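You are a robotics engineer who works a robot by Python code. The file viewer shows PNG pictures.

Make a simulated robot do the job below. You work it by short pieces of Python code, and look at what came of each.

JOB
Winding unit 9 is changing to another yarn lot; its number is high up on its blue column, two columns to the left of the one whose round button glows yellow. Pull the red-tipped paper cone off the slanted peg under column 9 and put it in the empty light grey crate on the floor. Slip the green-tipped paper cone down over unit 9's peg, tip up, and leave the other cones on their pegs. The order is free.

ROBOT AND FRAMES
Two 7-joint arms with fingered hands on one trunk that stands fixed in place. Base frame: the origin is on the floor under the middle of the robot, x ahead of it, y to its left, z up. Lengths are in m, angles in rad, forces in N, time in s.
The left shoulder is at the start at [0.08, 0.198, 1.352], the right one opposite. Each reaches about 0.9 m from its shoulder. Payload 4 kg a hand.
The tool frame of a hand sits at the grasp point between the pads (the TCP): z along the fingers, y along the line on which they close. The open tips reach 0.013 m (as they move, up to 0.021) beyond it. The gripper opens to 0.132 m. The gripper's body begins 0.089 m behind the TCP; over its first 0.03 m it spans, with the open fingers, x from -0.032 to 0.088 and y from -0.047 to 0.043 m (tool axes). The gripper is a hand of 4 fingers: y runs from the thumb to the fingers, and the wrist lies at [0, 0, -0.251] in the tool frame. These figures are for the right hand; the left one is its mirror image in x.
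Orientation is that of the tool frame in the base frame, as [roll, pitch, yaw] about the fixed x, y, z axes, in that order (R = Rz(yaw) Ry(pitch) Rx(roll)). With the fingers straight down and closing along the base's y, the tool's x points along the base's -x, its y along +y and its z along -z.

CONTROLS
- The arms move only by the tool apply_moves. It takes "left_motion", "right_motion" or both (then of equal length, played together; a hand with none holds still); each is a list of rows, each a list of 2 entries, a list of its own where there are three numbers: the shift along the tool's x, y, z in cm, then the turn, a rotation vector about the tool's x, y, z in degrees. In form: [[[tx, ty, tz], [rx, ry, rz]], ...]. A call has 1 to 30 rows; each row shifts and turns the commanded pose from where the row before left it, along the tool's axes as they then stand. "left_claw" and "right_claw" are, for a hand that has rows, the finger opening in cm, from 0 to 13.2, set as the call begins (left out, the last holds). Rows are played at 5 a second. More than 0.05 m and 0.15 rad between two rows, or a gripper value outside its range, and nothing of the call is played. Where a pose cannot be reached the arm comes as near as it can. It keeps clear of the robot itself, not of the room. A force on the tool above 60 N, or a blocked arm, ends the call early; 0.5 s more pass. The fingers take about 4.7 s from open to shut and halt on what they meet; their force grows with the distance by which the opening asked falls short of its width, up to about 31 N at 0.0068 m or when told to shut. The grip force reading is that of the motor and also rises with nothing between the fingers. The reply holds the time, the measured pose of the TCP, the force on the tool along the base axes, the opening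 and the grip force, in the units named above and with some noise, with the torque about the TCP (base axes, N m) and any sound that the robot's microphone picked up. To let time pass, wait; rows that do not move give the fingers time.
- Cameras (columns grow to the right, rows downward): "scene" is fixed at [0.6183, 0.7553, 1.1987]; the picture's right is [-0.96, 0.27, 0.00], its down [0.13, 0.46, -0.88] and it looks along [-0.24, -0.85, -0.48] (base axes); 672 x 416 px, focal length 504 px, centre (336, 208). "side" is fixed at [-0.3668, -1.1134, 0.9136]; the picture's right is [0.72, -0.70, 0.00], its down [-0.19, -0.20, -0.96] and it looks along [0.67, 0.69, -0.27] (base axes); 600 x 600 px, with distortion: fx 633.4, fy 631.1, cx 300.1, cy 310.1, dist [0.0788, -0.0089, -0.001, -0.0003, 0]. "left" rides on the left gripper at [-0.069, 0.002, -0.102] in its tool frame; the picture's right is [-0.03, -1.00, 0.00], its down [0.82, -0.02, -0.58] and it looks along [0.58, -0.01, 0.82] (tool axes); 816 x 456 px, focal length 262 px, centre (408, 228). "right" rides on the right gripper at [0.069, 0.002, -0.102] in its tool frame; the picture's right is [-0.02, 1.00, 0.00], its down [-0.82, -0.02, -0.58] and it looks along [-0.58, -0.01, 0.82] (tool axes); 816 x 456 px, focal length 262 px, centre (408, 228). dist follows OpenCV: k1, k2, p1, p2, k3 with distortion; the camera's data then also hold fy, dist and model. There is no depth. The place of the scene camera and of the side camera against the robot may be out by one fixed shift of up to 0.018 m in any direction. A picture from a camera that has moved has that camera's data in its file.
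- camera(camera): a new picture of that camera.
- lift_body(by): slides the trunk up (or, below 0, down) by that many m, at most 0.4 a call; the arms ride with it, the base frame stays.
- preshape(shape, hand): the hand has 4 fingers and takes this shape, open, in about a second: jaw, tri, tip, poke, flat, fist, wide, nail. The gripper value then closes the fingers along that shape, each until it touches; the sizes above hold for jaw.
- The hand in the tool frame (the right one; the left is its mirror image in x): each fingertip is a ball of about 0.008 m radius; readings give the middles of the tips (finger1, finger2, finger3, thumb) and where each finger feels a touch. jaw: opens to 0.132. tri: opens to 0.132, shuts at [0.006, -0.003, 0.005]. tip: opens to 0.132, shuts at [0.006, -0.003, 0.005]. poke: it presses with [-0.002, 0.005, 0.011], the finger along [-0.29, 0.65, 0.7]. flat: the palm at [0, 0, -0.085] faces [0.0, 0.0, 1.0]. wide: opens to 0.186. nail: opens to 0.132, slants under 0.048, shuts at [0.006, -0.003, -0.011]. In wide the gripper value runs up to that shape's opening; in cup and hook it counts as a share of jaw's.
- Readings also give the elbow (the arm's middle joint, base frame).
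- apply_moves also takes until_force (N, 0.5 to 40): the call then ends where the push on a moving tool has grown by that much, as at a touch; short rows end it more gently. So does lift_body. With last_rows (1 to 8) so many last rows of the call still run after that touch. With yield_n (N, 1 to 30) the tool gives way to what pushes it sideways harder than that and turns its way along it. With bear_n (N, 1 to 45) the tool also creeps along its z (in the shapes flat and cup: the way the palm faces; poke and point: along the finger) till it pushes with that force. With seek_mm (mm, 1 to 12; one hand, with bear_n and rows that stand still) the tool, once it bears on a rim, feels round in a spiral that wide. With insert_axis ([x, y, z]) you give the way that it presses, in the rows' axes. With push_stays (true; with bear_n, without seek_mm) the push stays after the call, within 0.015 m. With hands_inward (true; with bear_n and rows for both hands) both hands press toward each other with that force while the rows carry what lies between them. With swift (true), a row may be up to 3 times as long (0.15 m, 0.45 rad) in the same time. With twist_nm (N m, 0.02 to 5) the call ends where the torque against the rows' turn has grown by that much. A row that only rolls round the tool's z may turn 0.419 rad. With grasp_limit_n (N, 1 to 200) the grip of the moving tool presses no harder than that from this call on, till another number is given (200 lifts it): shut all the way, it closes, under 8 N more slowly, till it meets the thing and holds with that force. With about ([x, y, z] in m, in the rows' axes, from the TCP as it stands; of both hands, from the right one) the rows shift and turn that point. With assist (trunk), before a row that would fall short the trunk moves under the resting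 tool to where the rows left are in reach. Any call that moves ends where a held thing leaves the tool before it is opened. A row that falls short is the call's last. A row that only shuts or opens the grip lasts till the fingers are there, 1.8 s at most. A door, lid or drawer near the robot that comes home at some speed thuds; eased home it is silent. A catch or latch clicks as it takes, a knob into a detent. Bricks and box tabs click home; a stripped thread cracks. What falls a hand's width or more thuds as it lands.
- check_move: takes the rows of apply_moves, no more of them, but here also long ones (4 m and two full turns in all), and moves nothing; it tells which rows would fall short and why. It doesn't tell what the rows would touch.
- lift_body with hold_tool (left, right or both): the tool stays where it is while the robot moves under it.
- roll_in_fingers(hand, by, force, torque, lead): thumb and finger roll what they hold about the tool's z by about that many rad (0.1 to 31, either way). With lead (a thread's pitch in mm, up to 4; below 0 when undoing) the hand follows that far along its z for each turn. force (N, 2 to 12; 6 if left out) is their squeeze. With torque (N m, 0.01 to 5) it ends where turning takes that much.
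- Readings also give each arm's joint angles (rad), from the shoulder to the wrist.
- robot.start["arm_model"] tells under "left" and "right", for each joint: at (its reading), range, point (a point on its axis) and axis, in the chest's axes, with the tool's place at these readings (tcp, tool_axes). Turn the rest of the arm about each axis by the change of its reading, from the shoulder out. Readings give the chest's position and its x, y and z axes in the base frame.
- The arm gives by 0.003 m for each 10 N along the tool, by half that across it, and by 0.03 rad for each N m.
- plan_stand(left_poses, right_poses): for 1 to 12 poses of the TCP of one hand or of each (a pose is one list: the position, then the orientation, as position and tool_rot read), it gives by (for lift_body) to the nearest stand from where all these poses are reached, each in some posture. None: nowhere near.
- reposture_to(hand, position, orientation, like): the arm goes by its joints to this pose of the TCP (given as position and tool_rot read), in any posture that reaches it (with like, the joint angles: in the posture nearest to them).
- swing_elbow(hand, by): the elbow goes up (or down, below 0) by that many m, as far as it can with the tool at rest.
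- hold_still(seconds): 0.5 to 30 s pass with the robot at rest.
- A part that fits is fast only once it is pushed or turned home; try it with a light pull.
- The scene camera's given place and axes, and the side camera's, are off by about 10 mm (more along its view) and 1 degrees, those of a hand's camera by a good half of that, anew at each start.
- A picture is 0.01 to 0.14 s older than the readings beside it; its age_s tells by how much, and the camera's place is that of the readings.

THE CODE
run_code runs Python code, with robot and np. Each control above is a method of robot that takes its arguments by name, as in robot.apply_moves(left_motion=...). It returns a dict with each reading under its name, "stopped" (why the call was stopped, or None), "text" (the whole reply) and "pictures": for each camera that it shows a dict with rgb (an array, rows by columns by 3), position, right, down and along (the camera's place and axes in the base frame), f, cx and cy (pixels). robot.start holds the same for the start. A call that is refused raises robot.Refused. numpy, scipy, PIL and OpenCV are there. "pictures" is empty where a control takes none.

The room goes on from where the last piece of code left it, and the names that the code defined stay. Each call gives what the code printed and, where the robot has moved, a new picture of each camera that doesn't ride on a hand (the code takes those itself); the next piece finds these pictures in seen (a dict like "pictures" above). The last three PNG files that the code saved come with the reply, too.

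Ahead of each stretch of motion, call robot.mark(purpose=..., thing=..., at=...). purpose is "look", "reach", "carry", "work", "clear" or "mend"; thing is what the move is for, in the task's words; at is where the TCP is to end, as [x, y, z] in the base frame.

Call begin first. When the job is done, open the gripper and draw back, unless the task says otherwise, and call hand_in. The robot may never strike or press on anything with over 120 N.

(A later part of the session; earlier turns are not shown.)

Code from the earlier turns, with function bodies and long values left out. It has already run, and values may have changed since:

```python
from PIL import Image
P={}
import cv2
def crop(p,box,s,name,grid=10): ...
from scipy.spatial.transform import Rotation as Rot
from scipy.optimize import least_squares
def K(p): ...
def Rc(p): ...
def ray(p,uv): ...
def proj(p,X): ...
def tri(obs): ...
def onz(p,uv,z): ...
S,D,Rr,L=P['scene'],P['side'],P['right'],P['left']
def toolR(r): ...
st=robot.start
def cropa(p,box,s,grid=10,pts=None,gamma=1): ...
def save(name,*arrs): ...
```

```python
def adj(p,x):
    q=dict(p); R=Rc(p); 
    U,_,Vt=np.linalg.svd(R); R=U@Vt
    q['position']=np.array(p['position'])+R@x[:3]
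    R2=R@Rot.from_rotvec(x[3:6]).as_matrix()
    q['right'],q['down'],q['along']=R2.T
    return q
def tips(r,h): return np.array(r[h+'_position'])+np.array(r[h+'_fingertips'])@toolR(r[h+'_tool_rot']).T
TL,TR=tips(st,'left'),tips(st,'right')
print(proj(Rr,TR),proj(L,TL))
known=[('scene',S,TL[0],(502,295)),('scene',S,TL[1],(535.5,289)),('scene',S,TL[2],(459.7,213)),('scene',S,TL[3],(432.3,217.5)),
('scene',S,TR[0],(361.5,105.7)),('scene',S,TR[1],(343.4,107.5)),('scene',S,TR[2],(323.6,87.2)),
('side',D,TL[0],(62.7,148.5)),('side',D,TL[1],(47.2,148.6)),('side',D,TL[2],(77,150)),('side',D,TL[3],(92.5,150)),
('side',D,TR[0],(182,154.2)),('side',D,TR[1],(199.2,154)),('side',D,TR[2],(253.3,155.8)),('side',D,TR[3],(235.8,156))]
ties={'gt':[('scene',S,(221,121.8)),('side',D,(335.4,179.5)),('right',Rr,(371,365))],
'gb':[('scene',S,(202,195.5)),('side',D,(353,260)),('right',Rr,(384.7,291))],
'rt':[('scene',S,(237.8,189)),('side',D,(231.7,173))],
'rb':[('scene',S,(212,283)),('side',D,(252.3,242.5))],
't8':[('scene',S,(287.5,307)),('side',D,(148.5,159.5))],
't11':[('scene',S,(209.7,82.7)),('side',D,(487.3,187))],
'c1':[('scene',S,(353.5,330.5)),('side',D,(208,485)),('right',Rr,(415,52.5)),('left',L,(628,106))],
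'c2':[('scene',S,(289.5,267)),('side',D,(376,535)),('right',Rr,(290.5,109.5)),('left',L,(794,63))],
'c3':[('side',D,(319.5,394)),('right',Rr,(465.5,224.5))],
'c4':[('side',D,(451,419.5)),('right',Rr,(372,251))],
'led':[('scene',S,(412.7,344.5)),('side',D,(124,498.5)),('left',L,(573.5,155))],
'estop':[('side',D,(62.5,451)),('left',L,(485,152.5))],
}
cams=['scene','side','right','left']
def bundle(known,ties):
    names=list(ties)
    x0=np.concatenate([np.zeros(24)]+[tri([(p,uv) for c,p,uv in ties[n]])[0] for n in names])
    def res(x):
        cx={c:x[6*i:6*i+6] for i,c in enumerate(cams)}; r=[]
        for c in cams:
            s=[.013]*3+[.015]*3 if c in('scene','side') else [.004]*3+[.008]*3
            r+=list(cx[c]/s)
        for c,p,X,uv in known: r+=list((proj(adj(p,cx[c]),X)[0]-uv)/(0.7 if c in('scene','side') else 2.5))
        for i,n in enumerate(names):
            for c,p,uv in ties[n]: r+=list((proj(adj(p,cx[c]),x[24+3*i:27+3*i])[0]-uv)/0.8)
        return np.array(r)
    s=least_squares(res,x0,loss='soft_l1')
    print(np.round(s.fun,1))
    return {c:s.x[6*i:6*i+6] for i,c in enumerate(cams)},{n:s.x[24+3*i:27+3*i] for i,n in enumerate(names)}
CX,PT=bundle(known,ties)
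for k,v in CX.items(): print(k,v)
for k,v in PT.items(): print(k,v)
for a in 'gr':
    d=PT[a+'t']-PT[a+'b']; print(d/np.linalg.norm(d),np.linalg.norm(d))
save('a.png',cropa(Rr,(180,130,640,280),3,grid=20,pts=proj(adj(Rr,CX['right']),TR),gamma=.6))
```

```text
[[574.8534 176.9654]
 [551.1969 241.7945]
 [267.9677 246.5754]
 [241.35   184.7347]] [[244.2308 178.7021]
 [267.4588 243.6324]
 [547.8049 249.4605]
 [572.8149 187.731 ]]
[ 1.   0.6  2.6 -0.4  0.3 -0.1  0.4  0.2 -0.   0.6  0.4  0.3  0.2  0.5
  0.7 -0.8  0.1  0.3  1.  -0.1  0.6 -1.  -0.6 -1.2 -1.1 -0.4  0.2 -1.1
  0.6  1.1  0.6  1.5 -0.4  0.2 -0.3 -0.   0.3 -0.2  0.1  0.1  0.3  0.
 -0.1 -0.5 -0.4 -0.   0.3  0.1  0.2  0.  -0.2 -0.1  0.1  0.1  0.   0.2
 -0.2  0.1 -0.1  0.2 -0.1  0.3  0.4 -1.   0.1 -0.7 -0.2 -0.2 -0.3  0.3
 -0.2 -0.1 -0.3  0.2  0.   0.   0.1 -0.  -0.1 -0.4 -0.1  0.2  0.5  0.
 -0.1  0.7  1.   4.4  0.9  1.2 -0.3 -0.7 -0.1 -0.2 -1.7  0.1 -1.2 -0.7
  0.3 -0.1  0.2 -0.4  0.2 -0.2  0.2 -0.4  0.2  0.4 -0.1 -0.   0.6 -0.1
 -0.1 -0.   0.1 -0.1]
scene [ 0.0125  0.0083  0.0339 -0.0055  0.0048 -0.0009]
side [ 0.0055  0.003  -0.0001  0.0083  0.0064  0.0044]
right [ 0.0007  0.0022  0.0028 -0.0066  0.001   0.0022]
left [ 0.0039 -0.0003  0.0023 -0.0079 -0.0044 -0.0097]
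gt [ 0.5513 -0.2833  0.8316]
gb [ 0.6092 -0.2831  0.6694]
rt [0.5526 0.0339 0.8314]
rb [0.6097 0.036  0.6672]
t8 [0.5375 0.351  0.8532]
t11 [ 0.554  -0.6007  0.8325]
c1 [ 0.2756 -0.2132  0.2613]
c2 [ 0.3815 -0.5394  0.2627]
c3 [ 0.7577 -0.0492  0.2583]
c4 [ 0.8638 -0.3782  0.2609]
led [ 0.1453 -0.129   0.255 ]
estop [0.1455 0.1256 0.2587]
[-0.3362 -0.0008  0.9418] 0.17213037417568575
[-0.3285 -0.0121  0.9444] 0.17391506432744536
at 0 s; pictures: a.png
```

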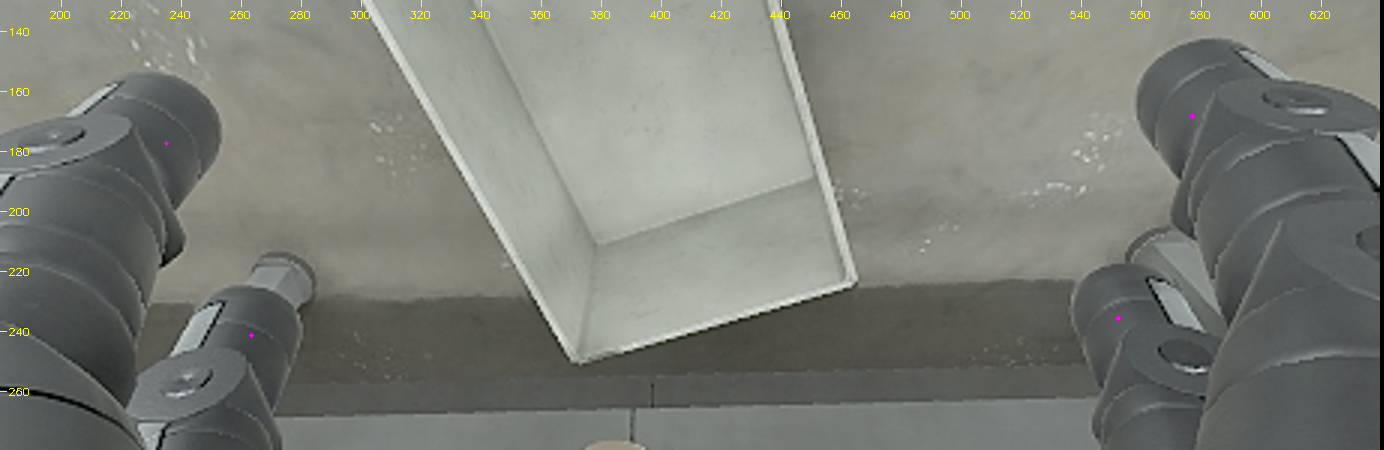

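```python
from scipy.spatial.transform import Slerp
from scipy.interpolate import CubicSpline
last=st
def pose(r=None,h='right'):
    r=r or last; return np.array(r[h+'_position']),toolR(r[h+'_tool_rot'])
def torows(p0,R0,ps,Rs):
    rows=[]
    for p,R in zip(ps,Rs):
        rows.append([list(map(float,R0.T@(p-p0)*100)),list(map(float,np.degrees(Rot.from_matrix(R0.T@R).as_rotvec())))]); p0,R0=p,R
    return rows
def path(p0,R0,wps,R1,step=0.03,rstep=0.1,rad=0.04,rot_span=(0,1),ease=True):
    pts=[np.array(p0)]+[np.array(w,float) for w in wps]
    poly=[pts[0]]
    for i in range(1,len(pts)-1):
        a,b,c=pts[i-1:i+2]; la,lc=np.linalg.norm(a-b),np.linalg.norm(c-b)
        rr=rad[i-1] if hasattr(rad,'__len__') else rad
        r=min(rr,la*.5,lc*.5); A=b+(a-b)/la*r; C=b+(c-b)/lc*r
        poly+=[(1-t)**2*A+2*t*(1-t)*b+t*t*C for t in np.linspace(0,1,12)]
    poly.append(pts[-1]); poly=np.array(poly)
    s=np.r_[0,np.cumsum(np.linalg.norm(np.diff(poly,axis=0),axis=1)+1e-9)]
    ang=Rot.from_matrix(R0.T@R1).magnitude()/(rot_span[1]-rot_span[0])
    n=max(1,int(np.ceil(max(s[-1]/step,ang/rstep))))
    w=np.ones(n)
    if ease and n>=2: w=np.r_[.33,.67,np.ones(n-2),.67,.33]
    u=np.cumsum(w)/w.sum()
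    ps=np.stack([np.interp(u*s[-1],s,poly[:,k]) for k in range(3)],1)
    Rs=Slerp([0,1],Rot.from_matrix([R0,R1]))(np.clip((u-rot_span[0])/(rot_span[1]-rot_span[0]),0,1)).as_matrix()
    return torows(p0,R0,ps,Rs),ps,Rs
def show(r):
    for k in ['stopped','time','right_position','right_tool_rot','right_contact_force','right_torque','right_gripper_width','right_gripper_force','right_fingertips','right_joint angles','right_elbow','chest position']:
        print(k,r.get(k))
    for k in r:
        if k not in st and k!='pictures': print(k,r[k])
th=np.radians(19.5); ax=np.array([-np.sin(th),0,np.cos(th)])
def Rz_y(z,y):
    z=np.array(z,float);z/=np.linalg.norm(z); y=np.array(y,float); y=y-z*(y@z); y/=np.linalg.norm(y); return np.stack([np.cross(y,z),y,z],1)
Rg=Rz_y(-ax,[0,1,0])
u=(PT['c3']+PT['c4']-PT['c1']-PT['c2']); u[2]=0; u/=np.linalg.norm(u); cu=u; cv=np.array([-u[1],u[0],0])
Rd=Rz_y([0,0,-1],cv)
near=(PT['c1']+PT['c2'])/2
drop=near+0.16*cu; drop[2]=0.125; print(drop)
p0,R0=pose()
rt=PT['rt'];gt=PT['gt']
ps=[rt+.06*ax,rt-.058*ax,rt+.13*ax,np.array([.40,-.15,.92]),np.array([.42,-.34,.80]),gt+.06*ax,gt-.058*ax,gt+.13*ax,rt+.13*ax]
Rs=[Rg,Rg,Rg,Rd,Rd,Rg,Rg,Rg,Rg]
print(robot.check_move(right_motion=torows(p0,R0,ps,Rs))['text'])
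def P6(p,R): return list(map(float,p))+list(map(float,Rot.from_matrix(R).as_euler('xyz')))
print(robot.plan_stand(right_poses=[P6(drop,Rd)])['text'])
for dz in [.4,.45,.5,.55,.6]:
    print(dz,robot.check_move(right_motion=torows(p0,R0,[drop+[0,0,dz]],[Rd]))['text'])
Dc=adj(D,CX['side'])
for uv,y in [((541,0),-0.60),((385,25),-0.283),((277,42),0.035)]:
    o,v=ray(Dc,uv); print('button',o+v*(y-o[1])/v[1])
```

```text
[ 0.4802 -0.3251  0.125 ]
every row is in reach
right fingertips at the last pose, as now bent (base frame): [[0.493, 0.107, 0.943], [0.527, 0.107, 0.955], [0.527, -0.041, 0.955], [0.493, -0.041, 0.943]]
by: -0.7
0.4 right hand would fall short: row 1 (row 1: joint 5 at its end (1 is at the shoulder); short by 0.072 m and 0.052 rad; the last pose is in reach with the trunk moved by -0.15 m; with assist the robot looks for a place from which the rows are in reach)
right fingertips at the last pose, as now bent (base frame): [[0.44, -0.261, 0.52], [0.474, -0.25, 0.52], [0.521, -0.39, 0.52], [0.487, -0.402, 0.52]]
0.45 right hand would fall short: row 1 (row 1: joint 5 at its end (1 is at the shoulder); short by 0.029 m and 0.017 rad; the last pose is in reach with the trunk moved by -0.1 m; with assist the robot looks for a place from which the rows are in reach)
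right fingertips at the last pose, as now bent (base frame): [[0.44, -0.261, 0.57], [0.474, -0.25, 0.57], [0.521, -0.39, 0.57], [0.487, -0.402, 0.57]]
0.5 every row is in reach
right fingertips at the last pose, as now bent (base frame): [[0.44, -0.261, 0.62], [0.474, -0.25, 0.62], [0.521, -0.39, 0.62], [0.487, -0.402, 0.62]]
0.55 every row is in reach
right fingertips at the last pose, as now bent (base frame): [[0.439, -0.261, 0.67], [0.474, -0.25, 0.67], [0.521, -0.39, 0.67], [0.487, -0.402, 0.67]]
0.6 every row is in reach
right fingertips at the last pose, as now bent (base frame): [[0.439, -0.261, 0.72], [0.474, -0.25, 0.72], [0.521, -0.39, 0.72], [0.487, -0.402, 0.72]]
button [ 0.6657 -0.6     1.1067]
button [ 0.6859 -0.283   1.1126]
button [0.6978 0.035  1.1148]
at 0 s; pictures: scene, side
```

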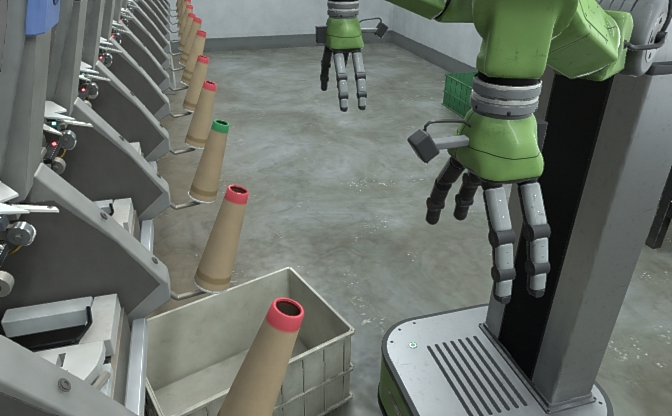

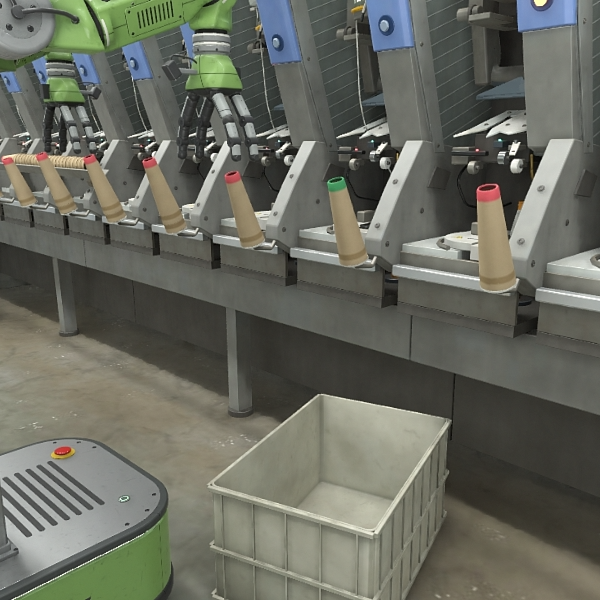

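```python
LOG=[]
def snap(tag):
    d={'tag':tag}
    for c in ['scene','side','right']:
        r=robot.camera(camera=c); d[c]=r['pictures'][c]
    d['r']=last; LOG.append(d); return d
def go(wps,R1=None,claw=None,step=0.03,rstep=0.1,rad=0.04,rot_span=(0,1),ease=True,**kw):
    global last,cmd
    p0,R0=cmd
    if R1 is None: R1=R0
    rows,ps,Rs=path(p0,R0,wps,R1,step,rstep,rad,rot_span,ease)
    if claw is not None: kw['right_claw']=claw
    last=robot.apply_moves(right_motion=rows,**kw)
    cmd=(ps[-1],Rs[-1]) if not last['stopped'] else pose()
    p,R=pose(); print(len(rows),'rows; err',p-ps[-1],np.degrees(Rot.from_matrix(R@Rs[-1].T).as_rotvec()))
    show(last); return last
cmd=pose()
pre=rt+0.055*ax
robot.mark(purpose='reach',thing='red-tipped paper cone on unit 9',at=list(map(float,rt-0.058*ax)))
go([rt+0.085*ax+np.array([-0.02,-0.025,0]),pre],Rg,claw=9.0,step=0.035,rad=0.05)
d1=snap('pre red')
save('a.png',cropa(d1['right'],(0,0,816,456),2,grid=50,pts=proj(adj(d1['right'],CX['right']),[PT['rt'],PT['rb'],PT['gt'],PT['gb']])))
```

```text
13 rows; err [ 0.     -0.0009  0.001 ] [-0.1941  0.0187  0.3663]
stopped None
time 3.8
right_position [0.5343, 0.033, 0.8843]
right_tool_rot [-3.138, 0.34, -3.134]
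right_contact_force [0.1, 1.5, 0.3]
right_torque [-0.01, 0.02, -0.02]
right_gripper_width 0.0885
right_gripper_force 0.1
right_fingertips [[0.0184, 0.0527, 0.005], [-0.0181, 0.0527, 0.0045], [-0.0179, -0.0533, 0.0048], [0.0181, -0.0533, 0.0051]]
right_joint angles [-0.557, 0.15, 0.328, 1.436, 2.313, 1.979, 1.435]
right_elbow [0.1928, -0.1262, 1.051]
chest position [0.0015, 0.0007, 1.3518]
right joints allow a turn about the tool's z of [1.571, -4.538]
at 4 s; pictures: scene, side, a.png
```

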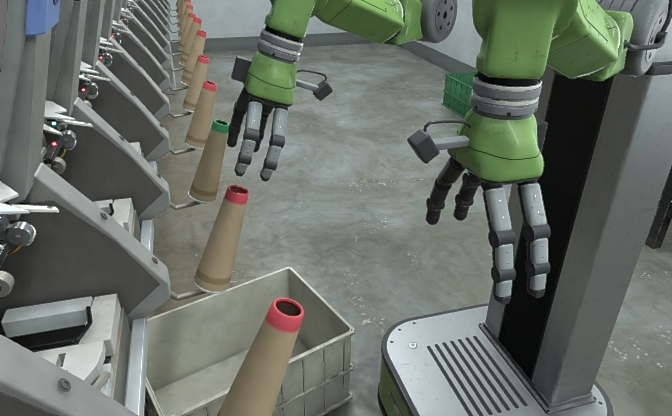

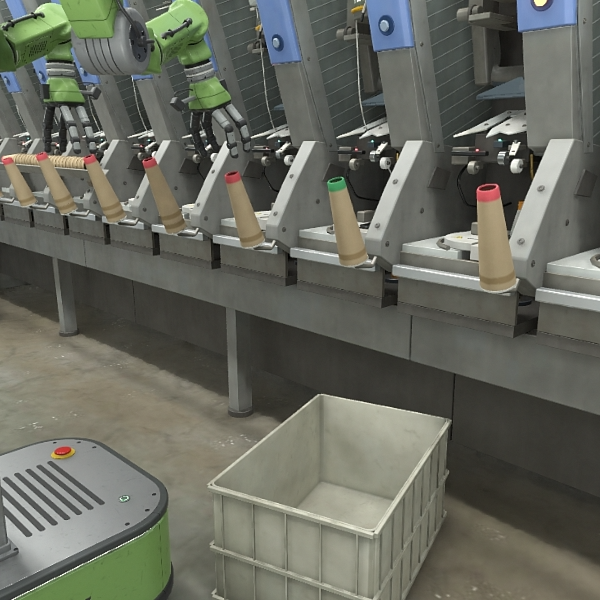

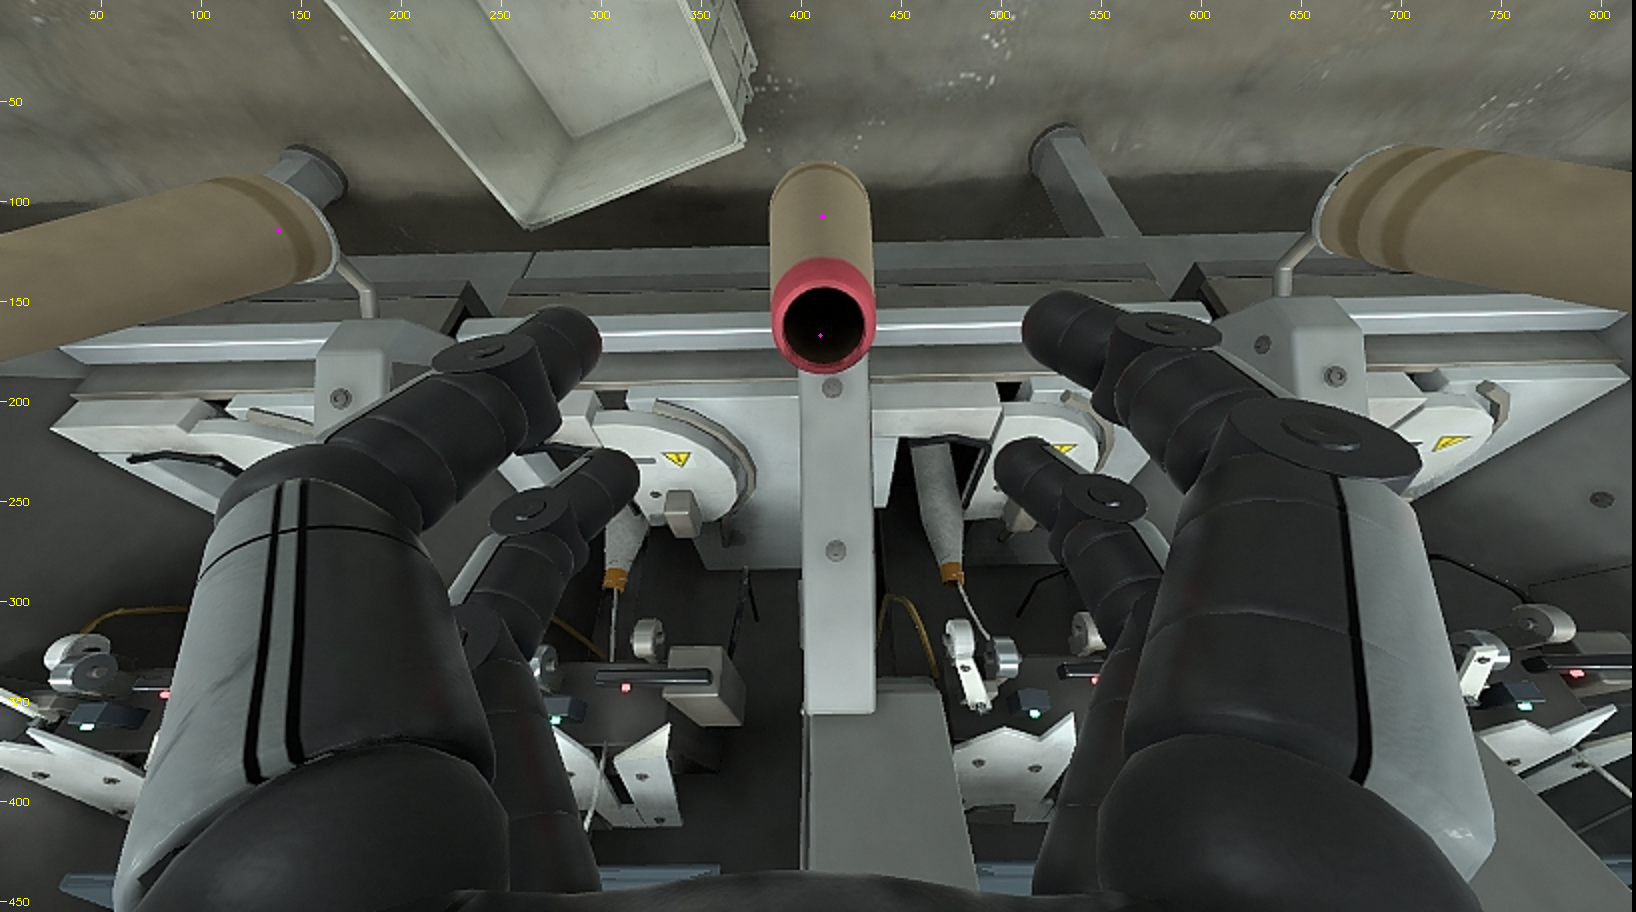

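```python
T1=tips(last,'right')
save('a.png',cropa(d1['right'],(370,70,450,195),7,gamma=.7),cropa(d1['scene'],(215,115,285,210),7,pts=proj(adj(S,CX['scene']),T1)))
save('b.png',cropa(d1['side'],(185,130,265,190),8,pts=proj(adj(D,CX['side']),T1)))
save('c.png',cropa(d1['right'],(240,130,580,270),4,pts=proj(adj(d1['right'],CX['right']),T1),gamma=.6))
print(proj(adj(S,CX['scene']),T1),proj(adj(D,CX['side']),T1),proj(adj(d1['right'],CX['right']),T1),proj(adj(d1['right'],CX['right']),[PT['c3'],PT['c4']]))
```

```text
[[263.6119 175.1435]
 [238.3471 169.7471]
 [230.2888 142.6017]
 [252.6151 147.7115]] [[204.3823 153.7373]
 [216.3163 147.7454]
 [246.4786 148.3968]
 [234.5143 154.5592]] [[530.4227 171.3003]
 [513.257  239.1257]
 [305.8846 243.4019]
 [284.9001 178.6391]] [[375.2791  73.5187]
 [265.172  115.8748]]
at 4 s; pictures: a.png, b.png, c.png
```

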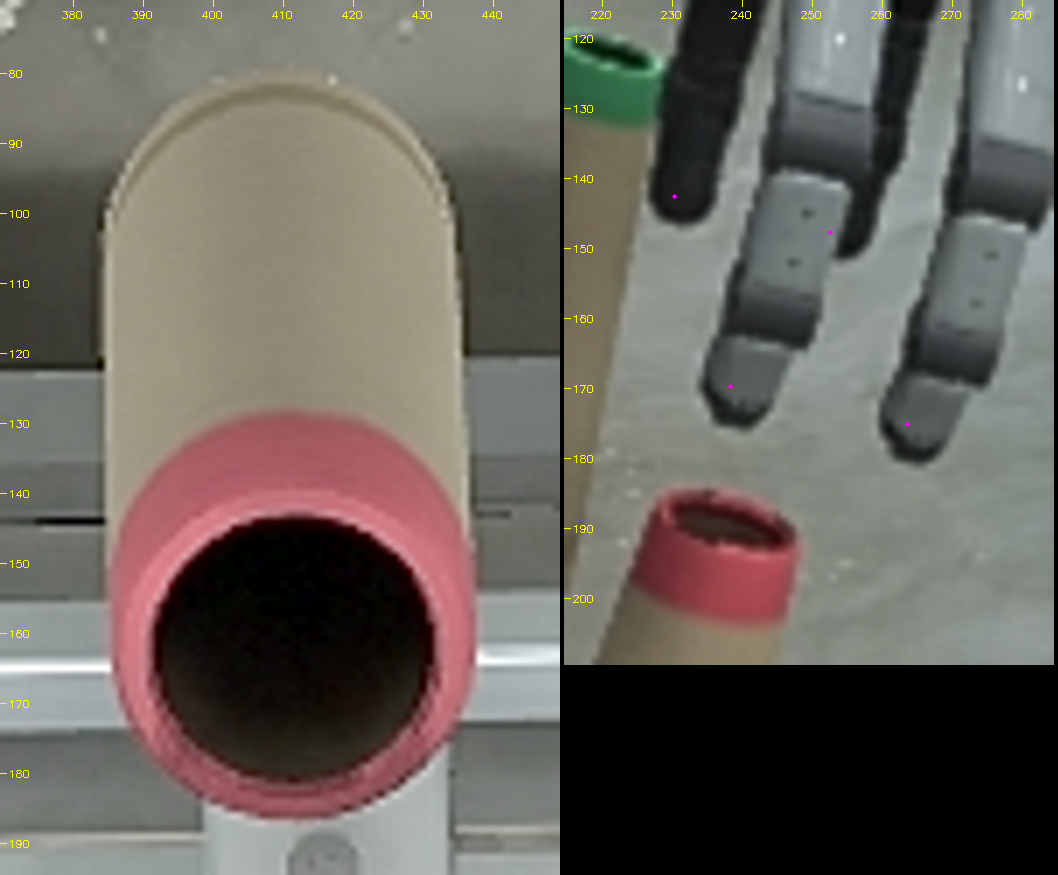

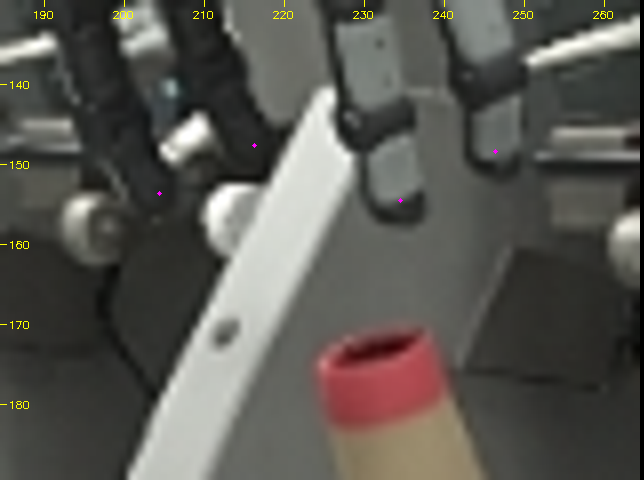

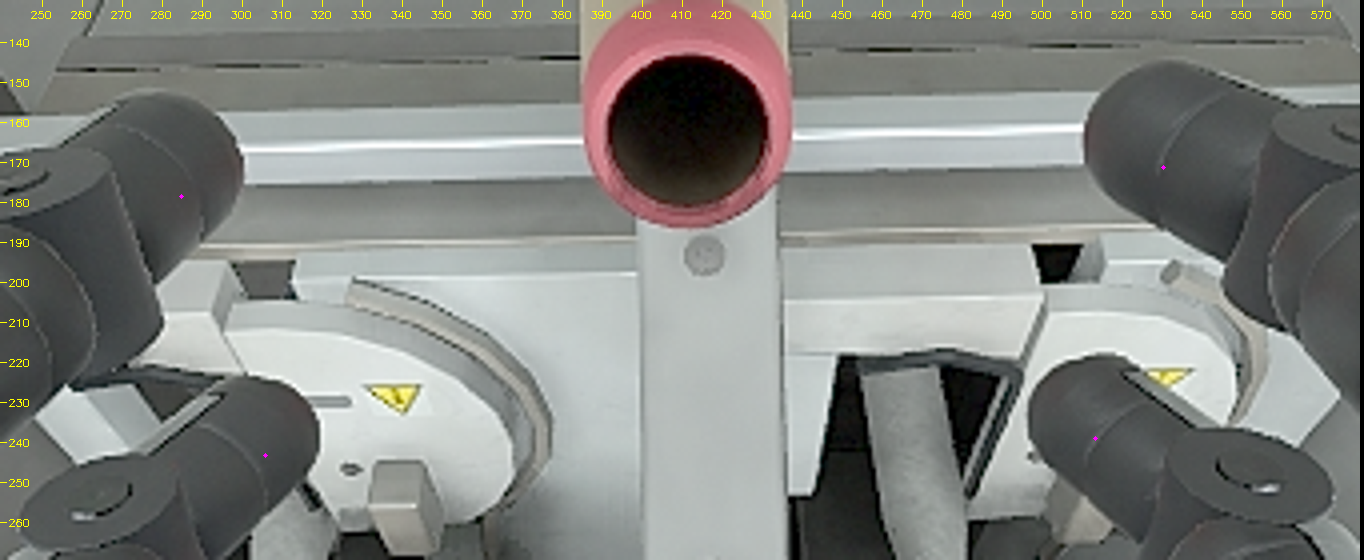

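```python
R1=d1['right']
known+=[('right',R1,T1[0],(531,164.5)),('right',R1,T1[1],(513,234.5)),('right',R1,T1[2],(303,239.5)),('right',R1,T1[3],(280.5,172)),
('right',Rr,TR[0],(580.5,164.5)),('right',Rr,TR[1],(554,234)),('right',Rr,TR[2],(263,241)),('right',Rr,TR[3],(231,175)),
('scene',S,T1[0],(264.8,175.8)),('scene',S,T1[1],(239.3,170.5)),('scene',S,T1[2],(231.3,142)),('scene',S,T1[3],(254,147)),
('side',D,T1[2],(246,148)),('side',D,T1[3],(233.8,154))]
ties['rt'].append(('right',R1,(411.7,163))); ties['rb'].append(('right',R1,(410,106)))
ties['c3'].append(('right',R1,(372.5,72.5))); ties['c4'].append(('right',R1,(263,114.5)))
CX,PT=bundle(known,ties)
for k,v in CX.items(): print(k,v)
for k,v in PT.items(): print(k,v)
for a in 'gr':
    d=PT[a+'t']-PT[a+'b']; print(d/np.linalg.norm(d),np.linalg.norm(d))
def ring(c,a,r,n=60):
    e1=np.cross(a,[0,1,0]);e1/=np.linalg.norm(e1);e2=np.cross(a,e1);t=np.linspace(0,2*np.pi,n,endpoint=False)
    return c+r*(np.outer(np.cos(t),e1)+np.outer(np.sin(t),e2))
def conepts(t,b,rt_=0.0165,rb_=0.031):
    a=(t-b)/np.linalg.norm(t-b); return np.r_[ring(t,a,rt_),ring(b,a,rb_)]
X=np.r_[conepts(PT['rt'],PT['rb']),conepts(PT['gt'],PT['gb'])]
save('a.png',cropa(R1,(370,70,450,195),7,gamma=.7,pts=proj(adj(R1,CX['right']),X)),cropa(S,(180,110,260,300),5,pts=proj(adj(S,CX['scene']),X)))
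save('b.png',cropa(D,(205,155,405,295),6,pts=proj(adj(D,CX['side']),X)))
```

```text
[ 0.8  0.6  2.4 -0.5  0.5 -0.2  0.3  0.2 -0.3  0.5  0.5  0.4  0.4  1.1
  1.3 -0.3 -0.3  0.8  0.8 -0.   0.6 -1.1 -0.7 -1.2 -0.9 -0.5 -0.  -1.1
  0.8  1.4  1.1  1.7 -0.2  0.3  0.   0.   0.5 -0.3 -0.1  0.1  0.1  0.1
 -0.2 -0.5 -0.5 -0.   0.4  0.   0.2 -0.1 -0.3 -0.3  0.   0.   0.3  0.3
  0.6  0.4  0.2  0.5  0.4  0.8 -0.4 -0.9  0.2 -0.8 -1.  -0.9 -0.1 -0.9
 -0.5 -1.1 -0.  -1.3 -0.4  0.6 -1.   0.8  0.2  0.1  0.6  0.4  0.1  0.2
 -0.1  0.2 -0.1  0.2 -0.   0.1  0.6 -1.   0.2 -0.9  0.7  0.7 -1.   0.3
 -0.2  0.5  0.  -0.2 -0.1  0.3  0.1  0.1  0.1  0.1  0.3 -0.1 -0.2 -0.6
 -0.1  0.3  0.4 -0.  -0.1  0.8  1.2  3.4  0.9  1.1 -0.4 -0.9 -0.2 -0.2
 -1.5  0.1 -1.1 -0.7  0.7 -0.6 -0.4 -1.   0.6 -0.2 -0.1 -0.1 -0.5 -1.1
  0.2  0.5  0.1  0.4 -0.1 -0.   0.5 -0.  -0.1 -0.   0.1 -0.1]
scene [ 0.01    0.0075  0.0312 -0.0069  0.0074 -0.0029]
side [ 0.0043  0.0025 -0.0034  0.0069  0.0072  0.0067]
right [ 0.0015  0.0045  0.005  -0.0021 -0.0026  0.0061]
left [ 0.0031 -0.0001  0.0024 -0.0089 -0.0056 -0.0099]
gt [ 0.5518 -0.2839  0.8306]
gb [ 0.6095 -0.2841  0.668 ]
rt [0.5529 0.0354 0.8305]
rb [0.6104 0.0357 0.6658]
t8 [0.5388 0.3511 0.853 ]
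t11 [ 0.5543 -0.6019  0.8313]
c1 [ 0.2742 -0.2126  0.2594]
c2 [ 0.38   -0.5398  0.2602]
c3 [ 0.7535 -0.0543  0.2594]
c4 [ 0.8577 -0.3821  0.2605]
led [ 0.1436 -0.1281  0.2535]
estop [0.144  0.1269 0.2575]
[-0.3343  0.0012  0.9425] 0.17256880340960118
[-0.3296 -0.0018  0.9441] 0.17446970287244631
at 4 s; pictures: a.png, b.png
```

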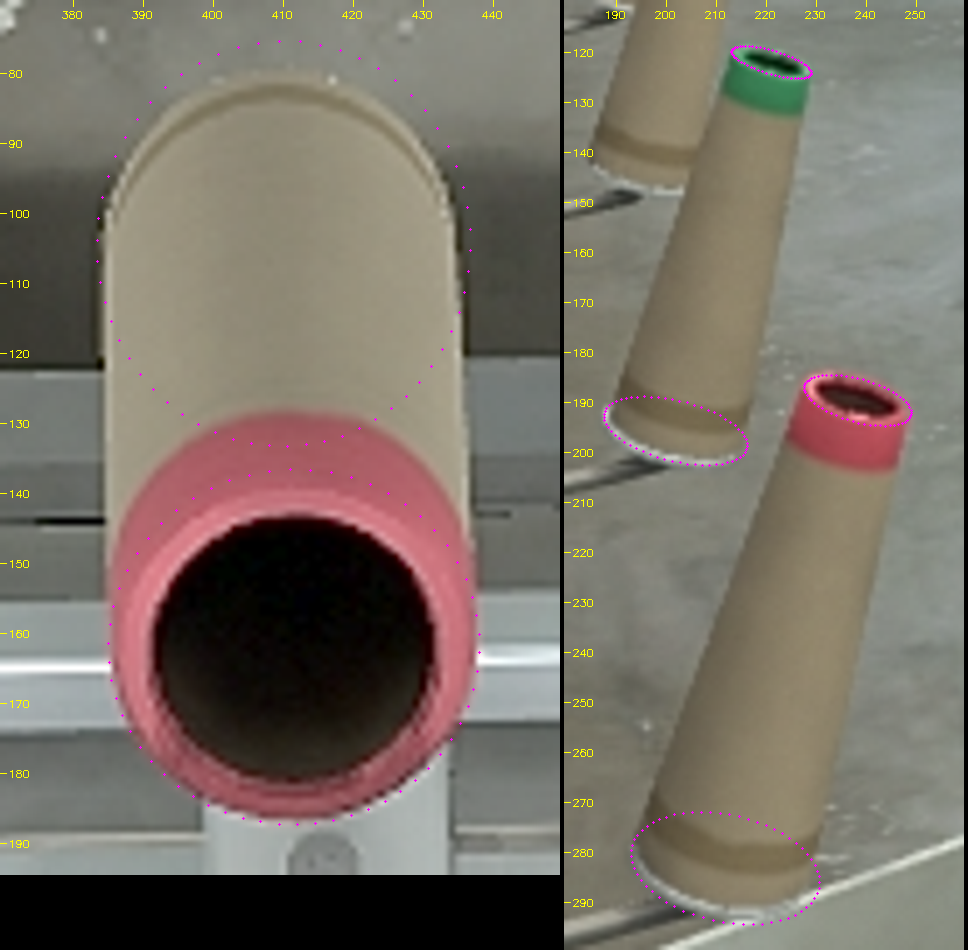

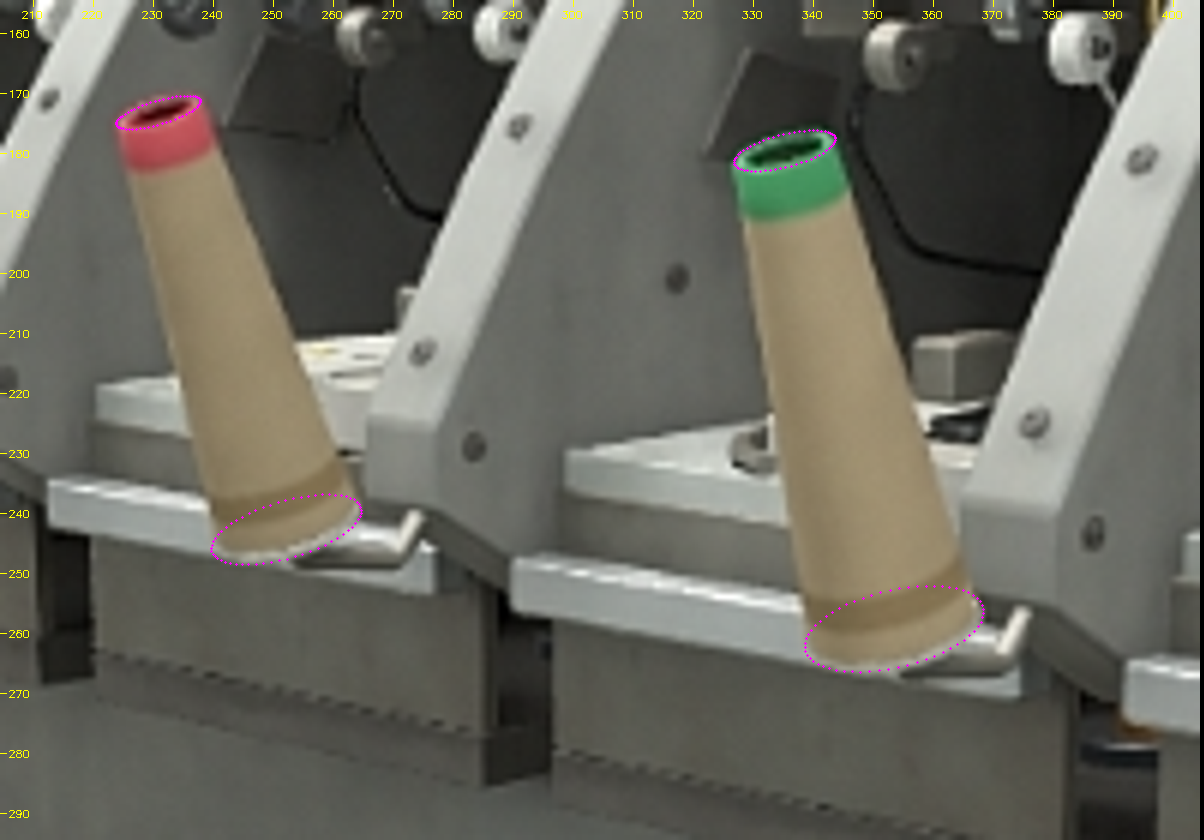

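```python
rt=PT['rt'].copy(); gt=PT['gt'].copy()
GD=0.055
gr=rt-GD*ax
robot.mark(purpose='reach',thing='red-tipped paper cone on unit 9',at=list(map(float,gr)))
cmd=pose()
go([gr],Rg,claw=5.5,step=0.02)
d2=snap('around red')
save('a.png',cropa(d2['right'],(0,0,816,456),2,grid=50,gamma=.7,pts=proj(adj(d2['right'],CX['right']),conepts(rt,rt-.17*ax,.016,.0295))))
```

```text
8 rows; err [-0.0001  0.0005 -0.0005] [ 0.1941  0.0191 -0.1372]
stopped None
time 5.8
right_position [0.5711, 0.0359, 0.7781]
right_tool_rot [3.138, 0.34, 3.138]
right_contact_force [0.6, 0.8, 0.2]
right_torque [0.01, 0.03, 0.01]
right_gripper_width 0.0541
right_gripper_force 0.0
right_fingertips [[0.0182, 0.0356, 0.005], [-0.0181, 0.0349, 0.0049], [-0.0189, -0.035, 0.0064], [0.0186, -0.0361, 0.0061]]
right_joint angles [-0.52, 0.351, 0.089, 1.114, 2.536, 1.491, 1.691]
right_elbow [0.2185, -0.1163, 1.0556]
chest position [0.0018, 0.0008, 1.3518]
right joints allow a turn about the tool's z of [1.222, -4.712]
at 6 s; pictures: scene, side, a.png
```

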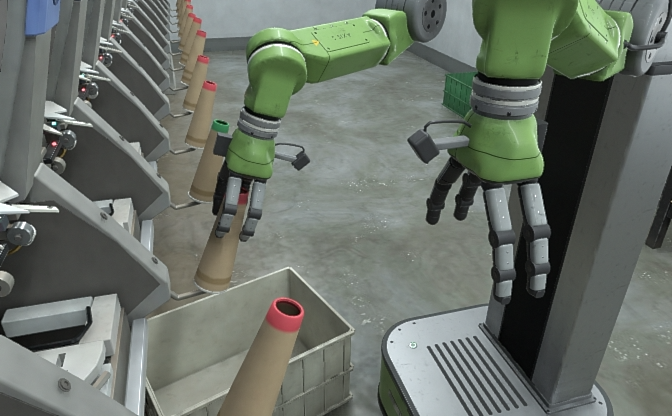

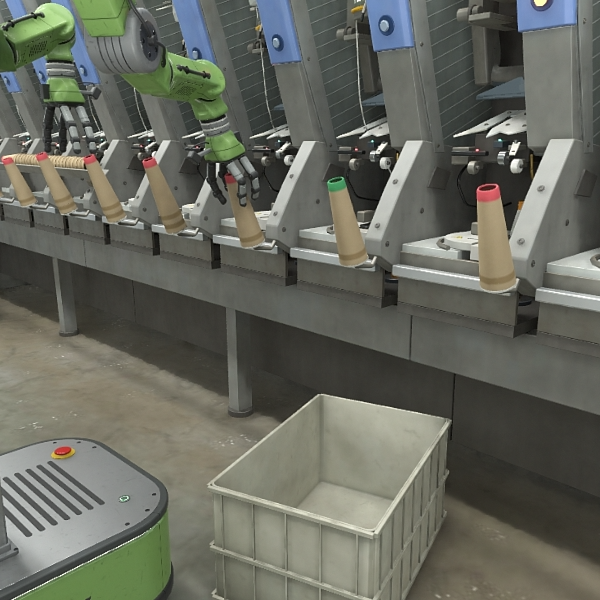

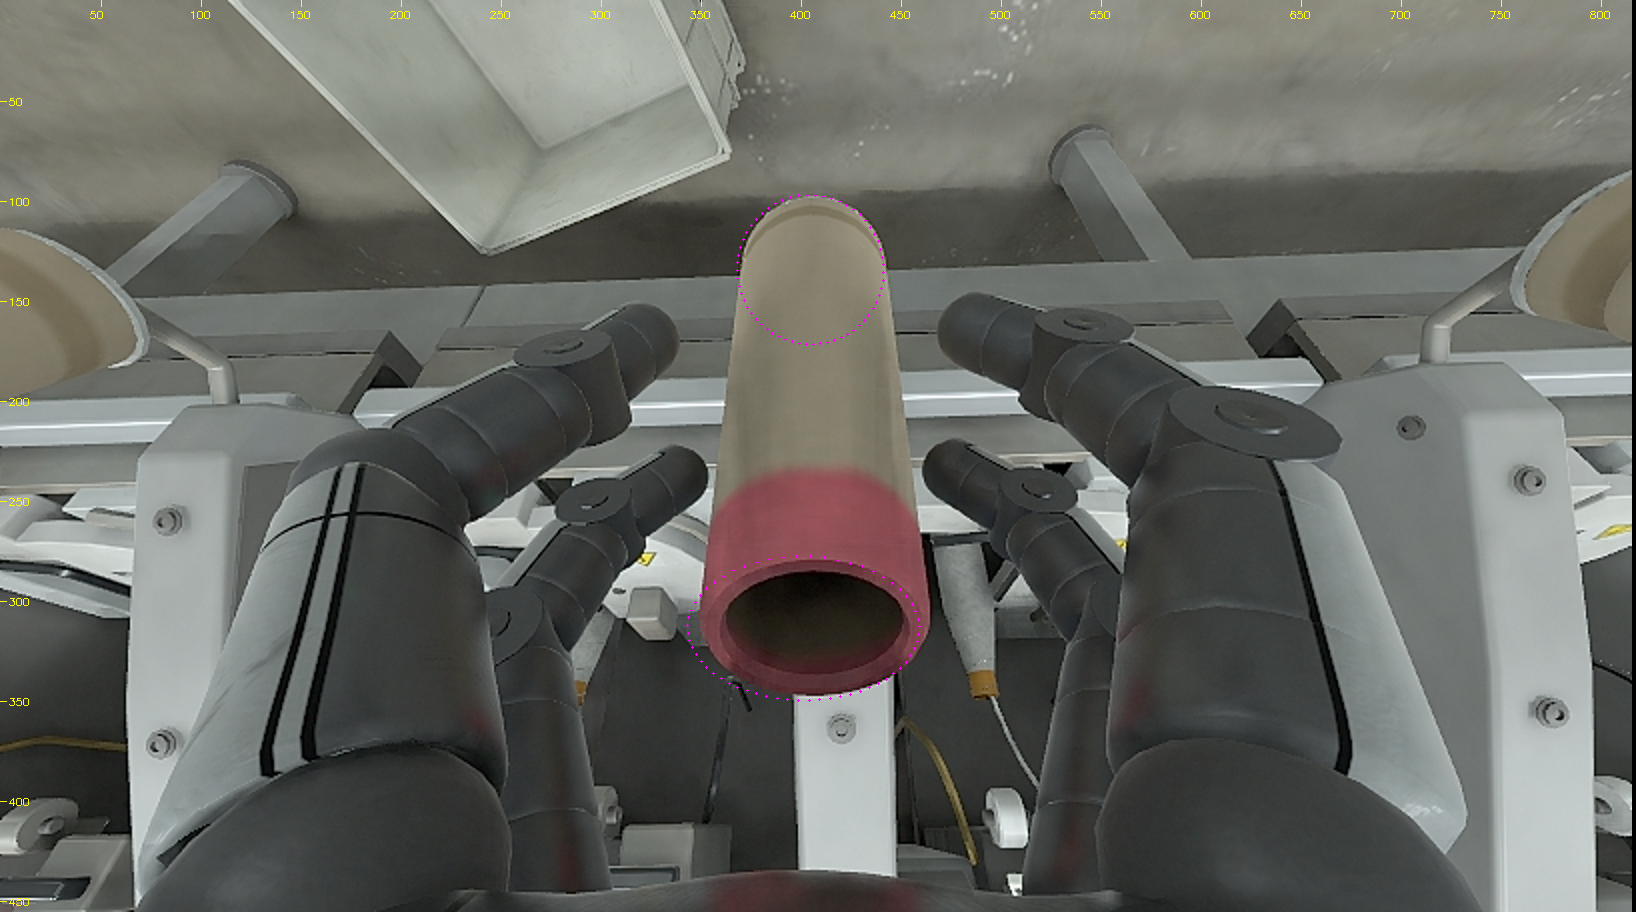

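```python
Z=[[0,0,0],[0,0,0]]
last=robot.apply_moves(right_motion=[Z],right_claw=0,grasp_limit_n=10)
print(last['text'])
d3=snap('grip red')
save('a.png',cropa(d3['right'],(0,0,816,456),2,grid=50,gamma=.7,pts=proj(adj(d3['right'],CX['right']),conepts(rt,rt-.17*ax,.016,.0295))))
```

```text
time: 7.7
left_position: [0.3297, 0.346, 0.8849]
left_tool_rot: [3.141, -0.002, 3.141]
left_contact_force: [0.2, 0.8, 0.3]
left_mean force: [0.05, -0.03, 0.11]
left_torque: [0.01, -0.05, 0.02]
left_gripper_width: 0.132
left_gripper_force: 0.0
left_shape: jaw
left_fingertips: [[-0.0186, 0.0737, 0.0053], [0.0182, 0.0739, 0.0053], [0.0179, -0.0738, 0.0046], [-0.0178, -0.0736, 0.0055]]
left_joint angles: [0.539, -0.611, 0.932, 1.6, 0.97, -2.482, 2.002]
left_elbow: [0.0713, 0.1921, 1.0663]
right_position: [0.571, 0.0358, 0.7779]
right_tool_rot: [3.138, 0.34, 3.138]
right_contact_force: [0.0, 0.0, -0.2]
right_mean force: [0.05, 0.04, 0.05]
right_torque: [-0.04, -0.01, -0.02]
right_gripper_width: 0.0224
right_gripper_force: 10.4
right_shape: jaw
right_fingertips: [[0.0179, 0.0199, 0.0029], [-0.018, 0.0197, 0.0049], [-0.018, -0.0184, 0.0044], [0.0192, -0.0167, 0.0041]]
right_touch: [[0.0144, 0.0156, 0.0049], [-0.0156, 0.0166, 0.0046], [-0.0147, -0.0141, 0.006], [0.0151, -0.0141, 0.0054]]
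right_joint angles: [-0.52, 0.351, 0.089, 1.114, 2.536, 1.491, 1.691]
right_elbow: [0.2196, -0.116, 1.0571]
right joints allow a turn about the tool's z of: [1.222, -4.712]
trunk travel left (down, up): [-0.761, 0.079]
chest position: [0.0019, 0.0008, 1.3518]
chest axes: [[1.0, 0.0, -0.0018], [0.0, 1.0, -0.0009], [0.0018, 0.0009, 1.0]]
at 8 s; pictures: scene, side, a.png
```

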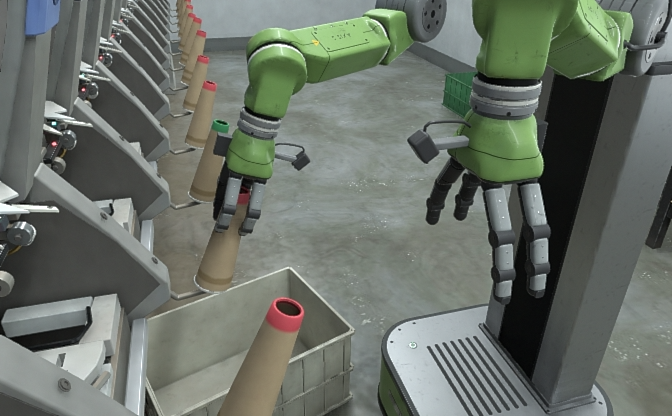

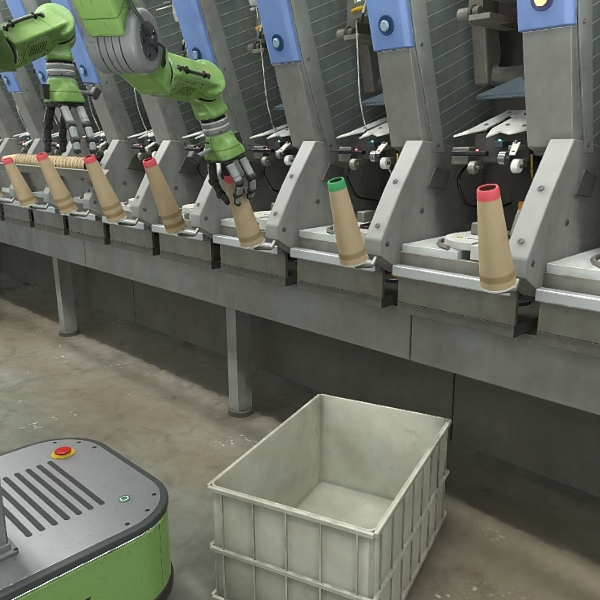

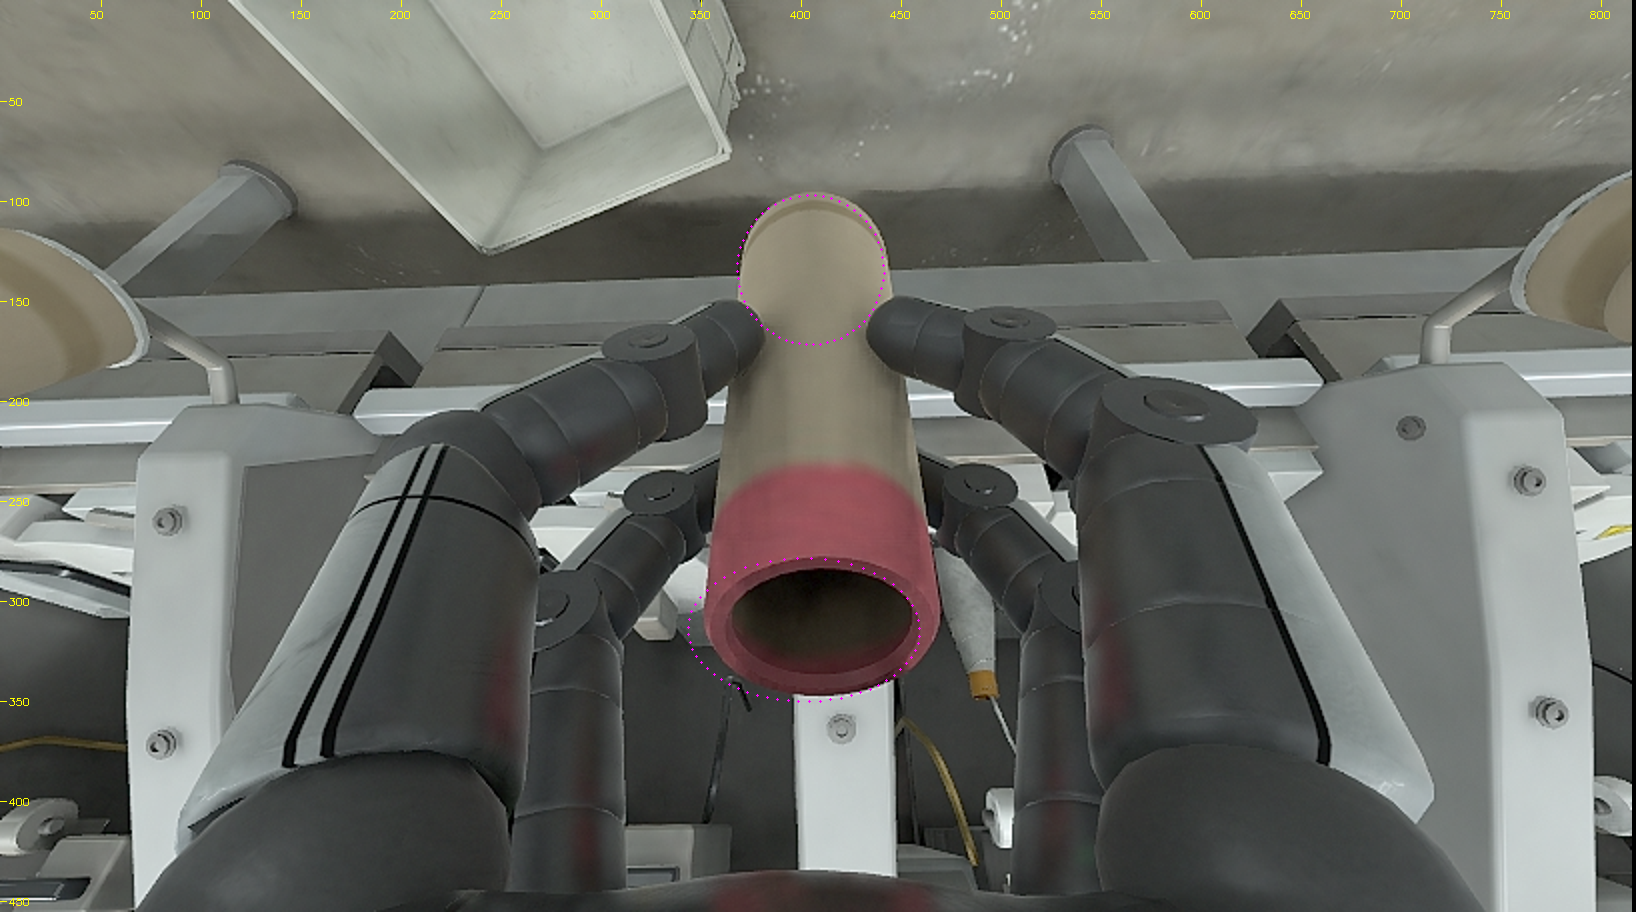

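```python
up=gr+0.16*ax
robot.mark(purpose='work',thing='red-tipped paper cone (pull it off the peg)',at=list(map(float,up)))
go([up],Rg,step=0.016)
d4=snap('red pulled')
save('a.png',cropa(d4['right'],(0,0,816,456),2,grid=50,gamma=.7))
save('b.png',cropa(d4['scene'],(160,100,300,310),5),cropa(d4['side'],(190,110,290,260),7))
```

```text
13 rows; err [ 0.0001  0.0001 -0.0013] [ 0.3021  0.0189 -0.0989]
stopped None
time 10.7
right_position [0.5179, 0.0355, 0.9282]
right_tool_rot [3.136, 0.34, 3.138]
right_contact_force [0.3, 0.6, -0.2]
right_torque [-0.01, -0.01, -0.01]
right_gripper_width 0.0224
right_gripper_force 10.4
right_fingertips [[0.0173, 0.0198, 0.0049], [-0.018, 0.0197, 0.0049], [-0.018, -0.0184, 0.0044], [0.0192, -0.0167, 0.0041]]
right_joint angles [-0.583, 0.093, 0.445, 1.508, 2.192, 2.178, 1.335]
right_elbow [0.192, -0.1255, 1.0589]
chest position [0.0016, 0.0007, 1.3518]
right_touch [[0.015, 0.0163, 0.0047], [-0.0145, 0.0168, 0.0045], [-0.0154, -0.0141, 0.0058], [0.0149, -0.0133, 0.0051]]
right joints allow a turn about the tool's z of [1.571, -4.538]
at 11 s; pictures: scene, side, a.png, b.png
```

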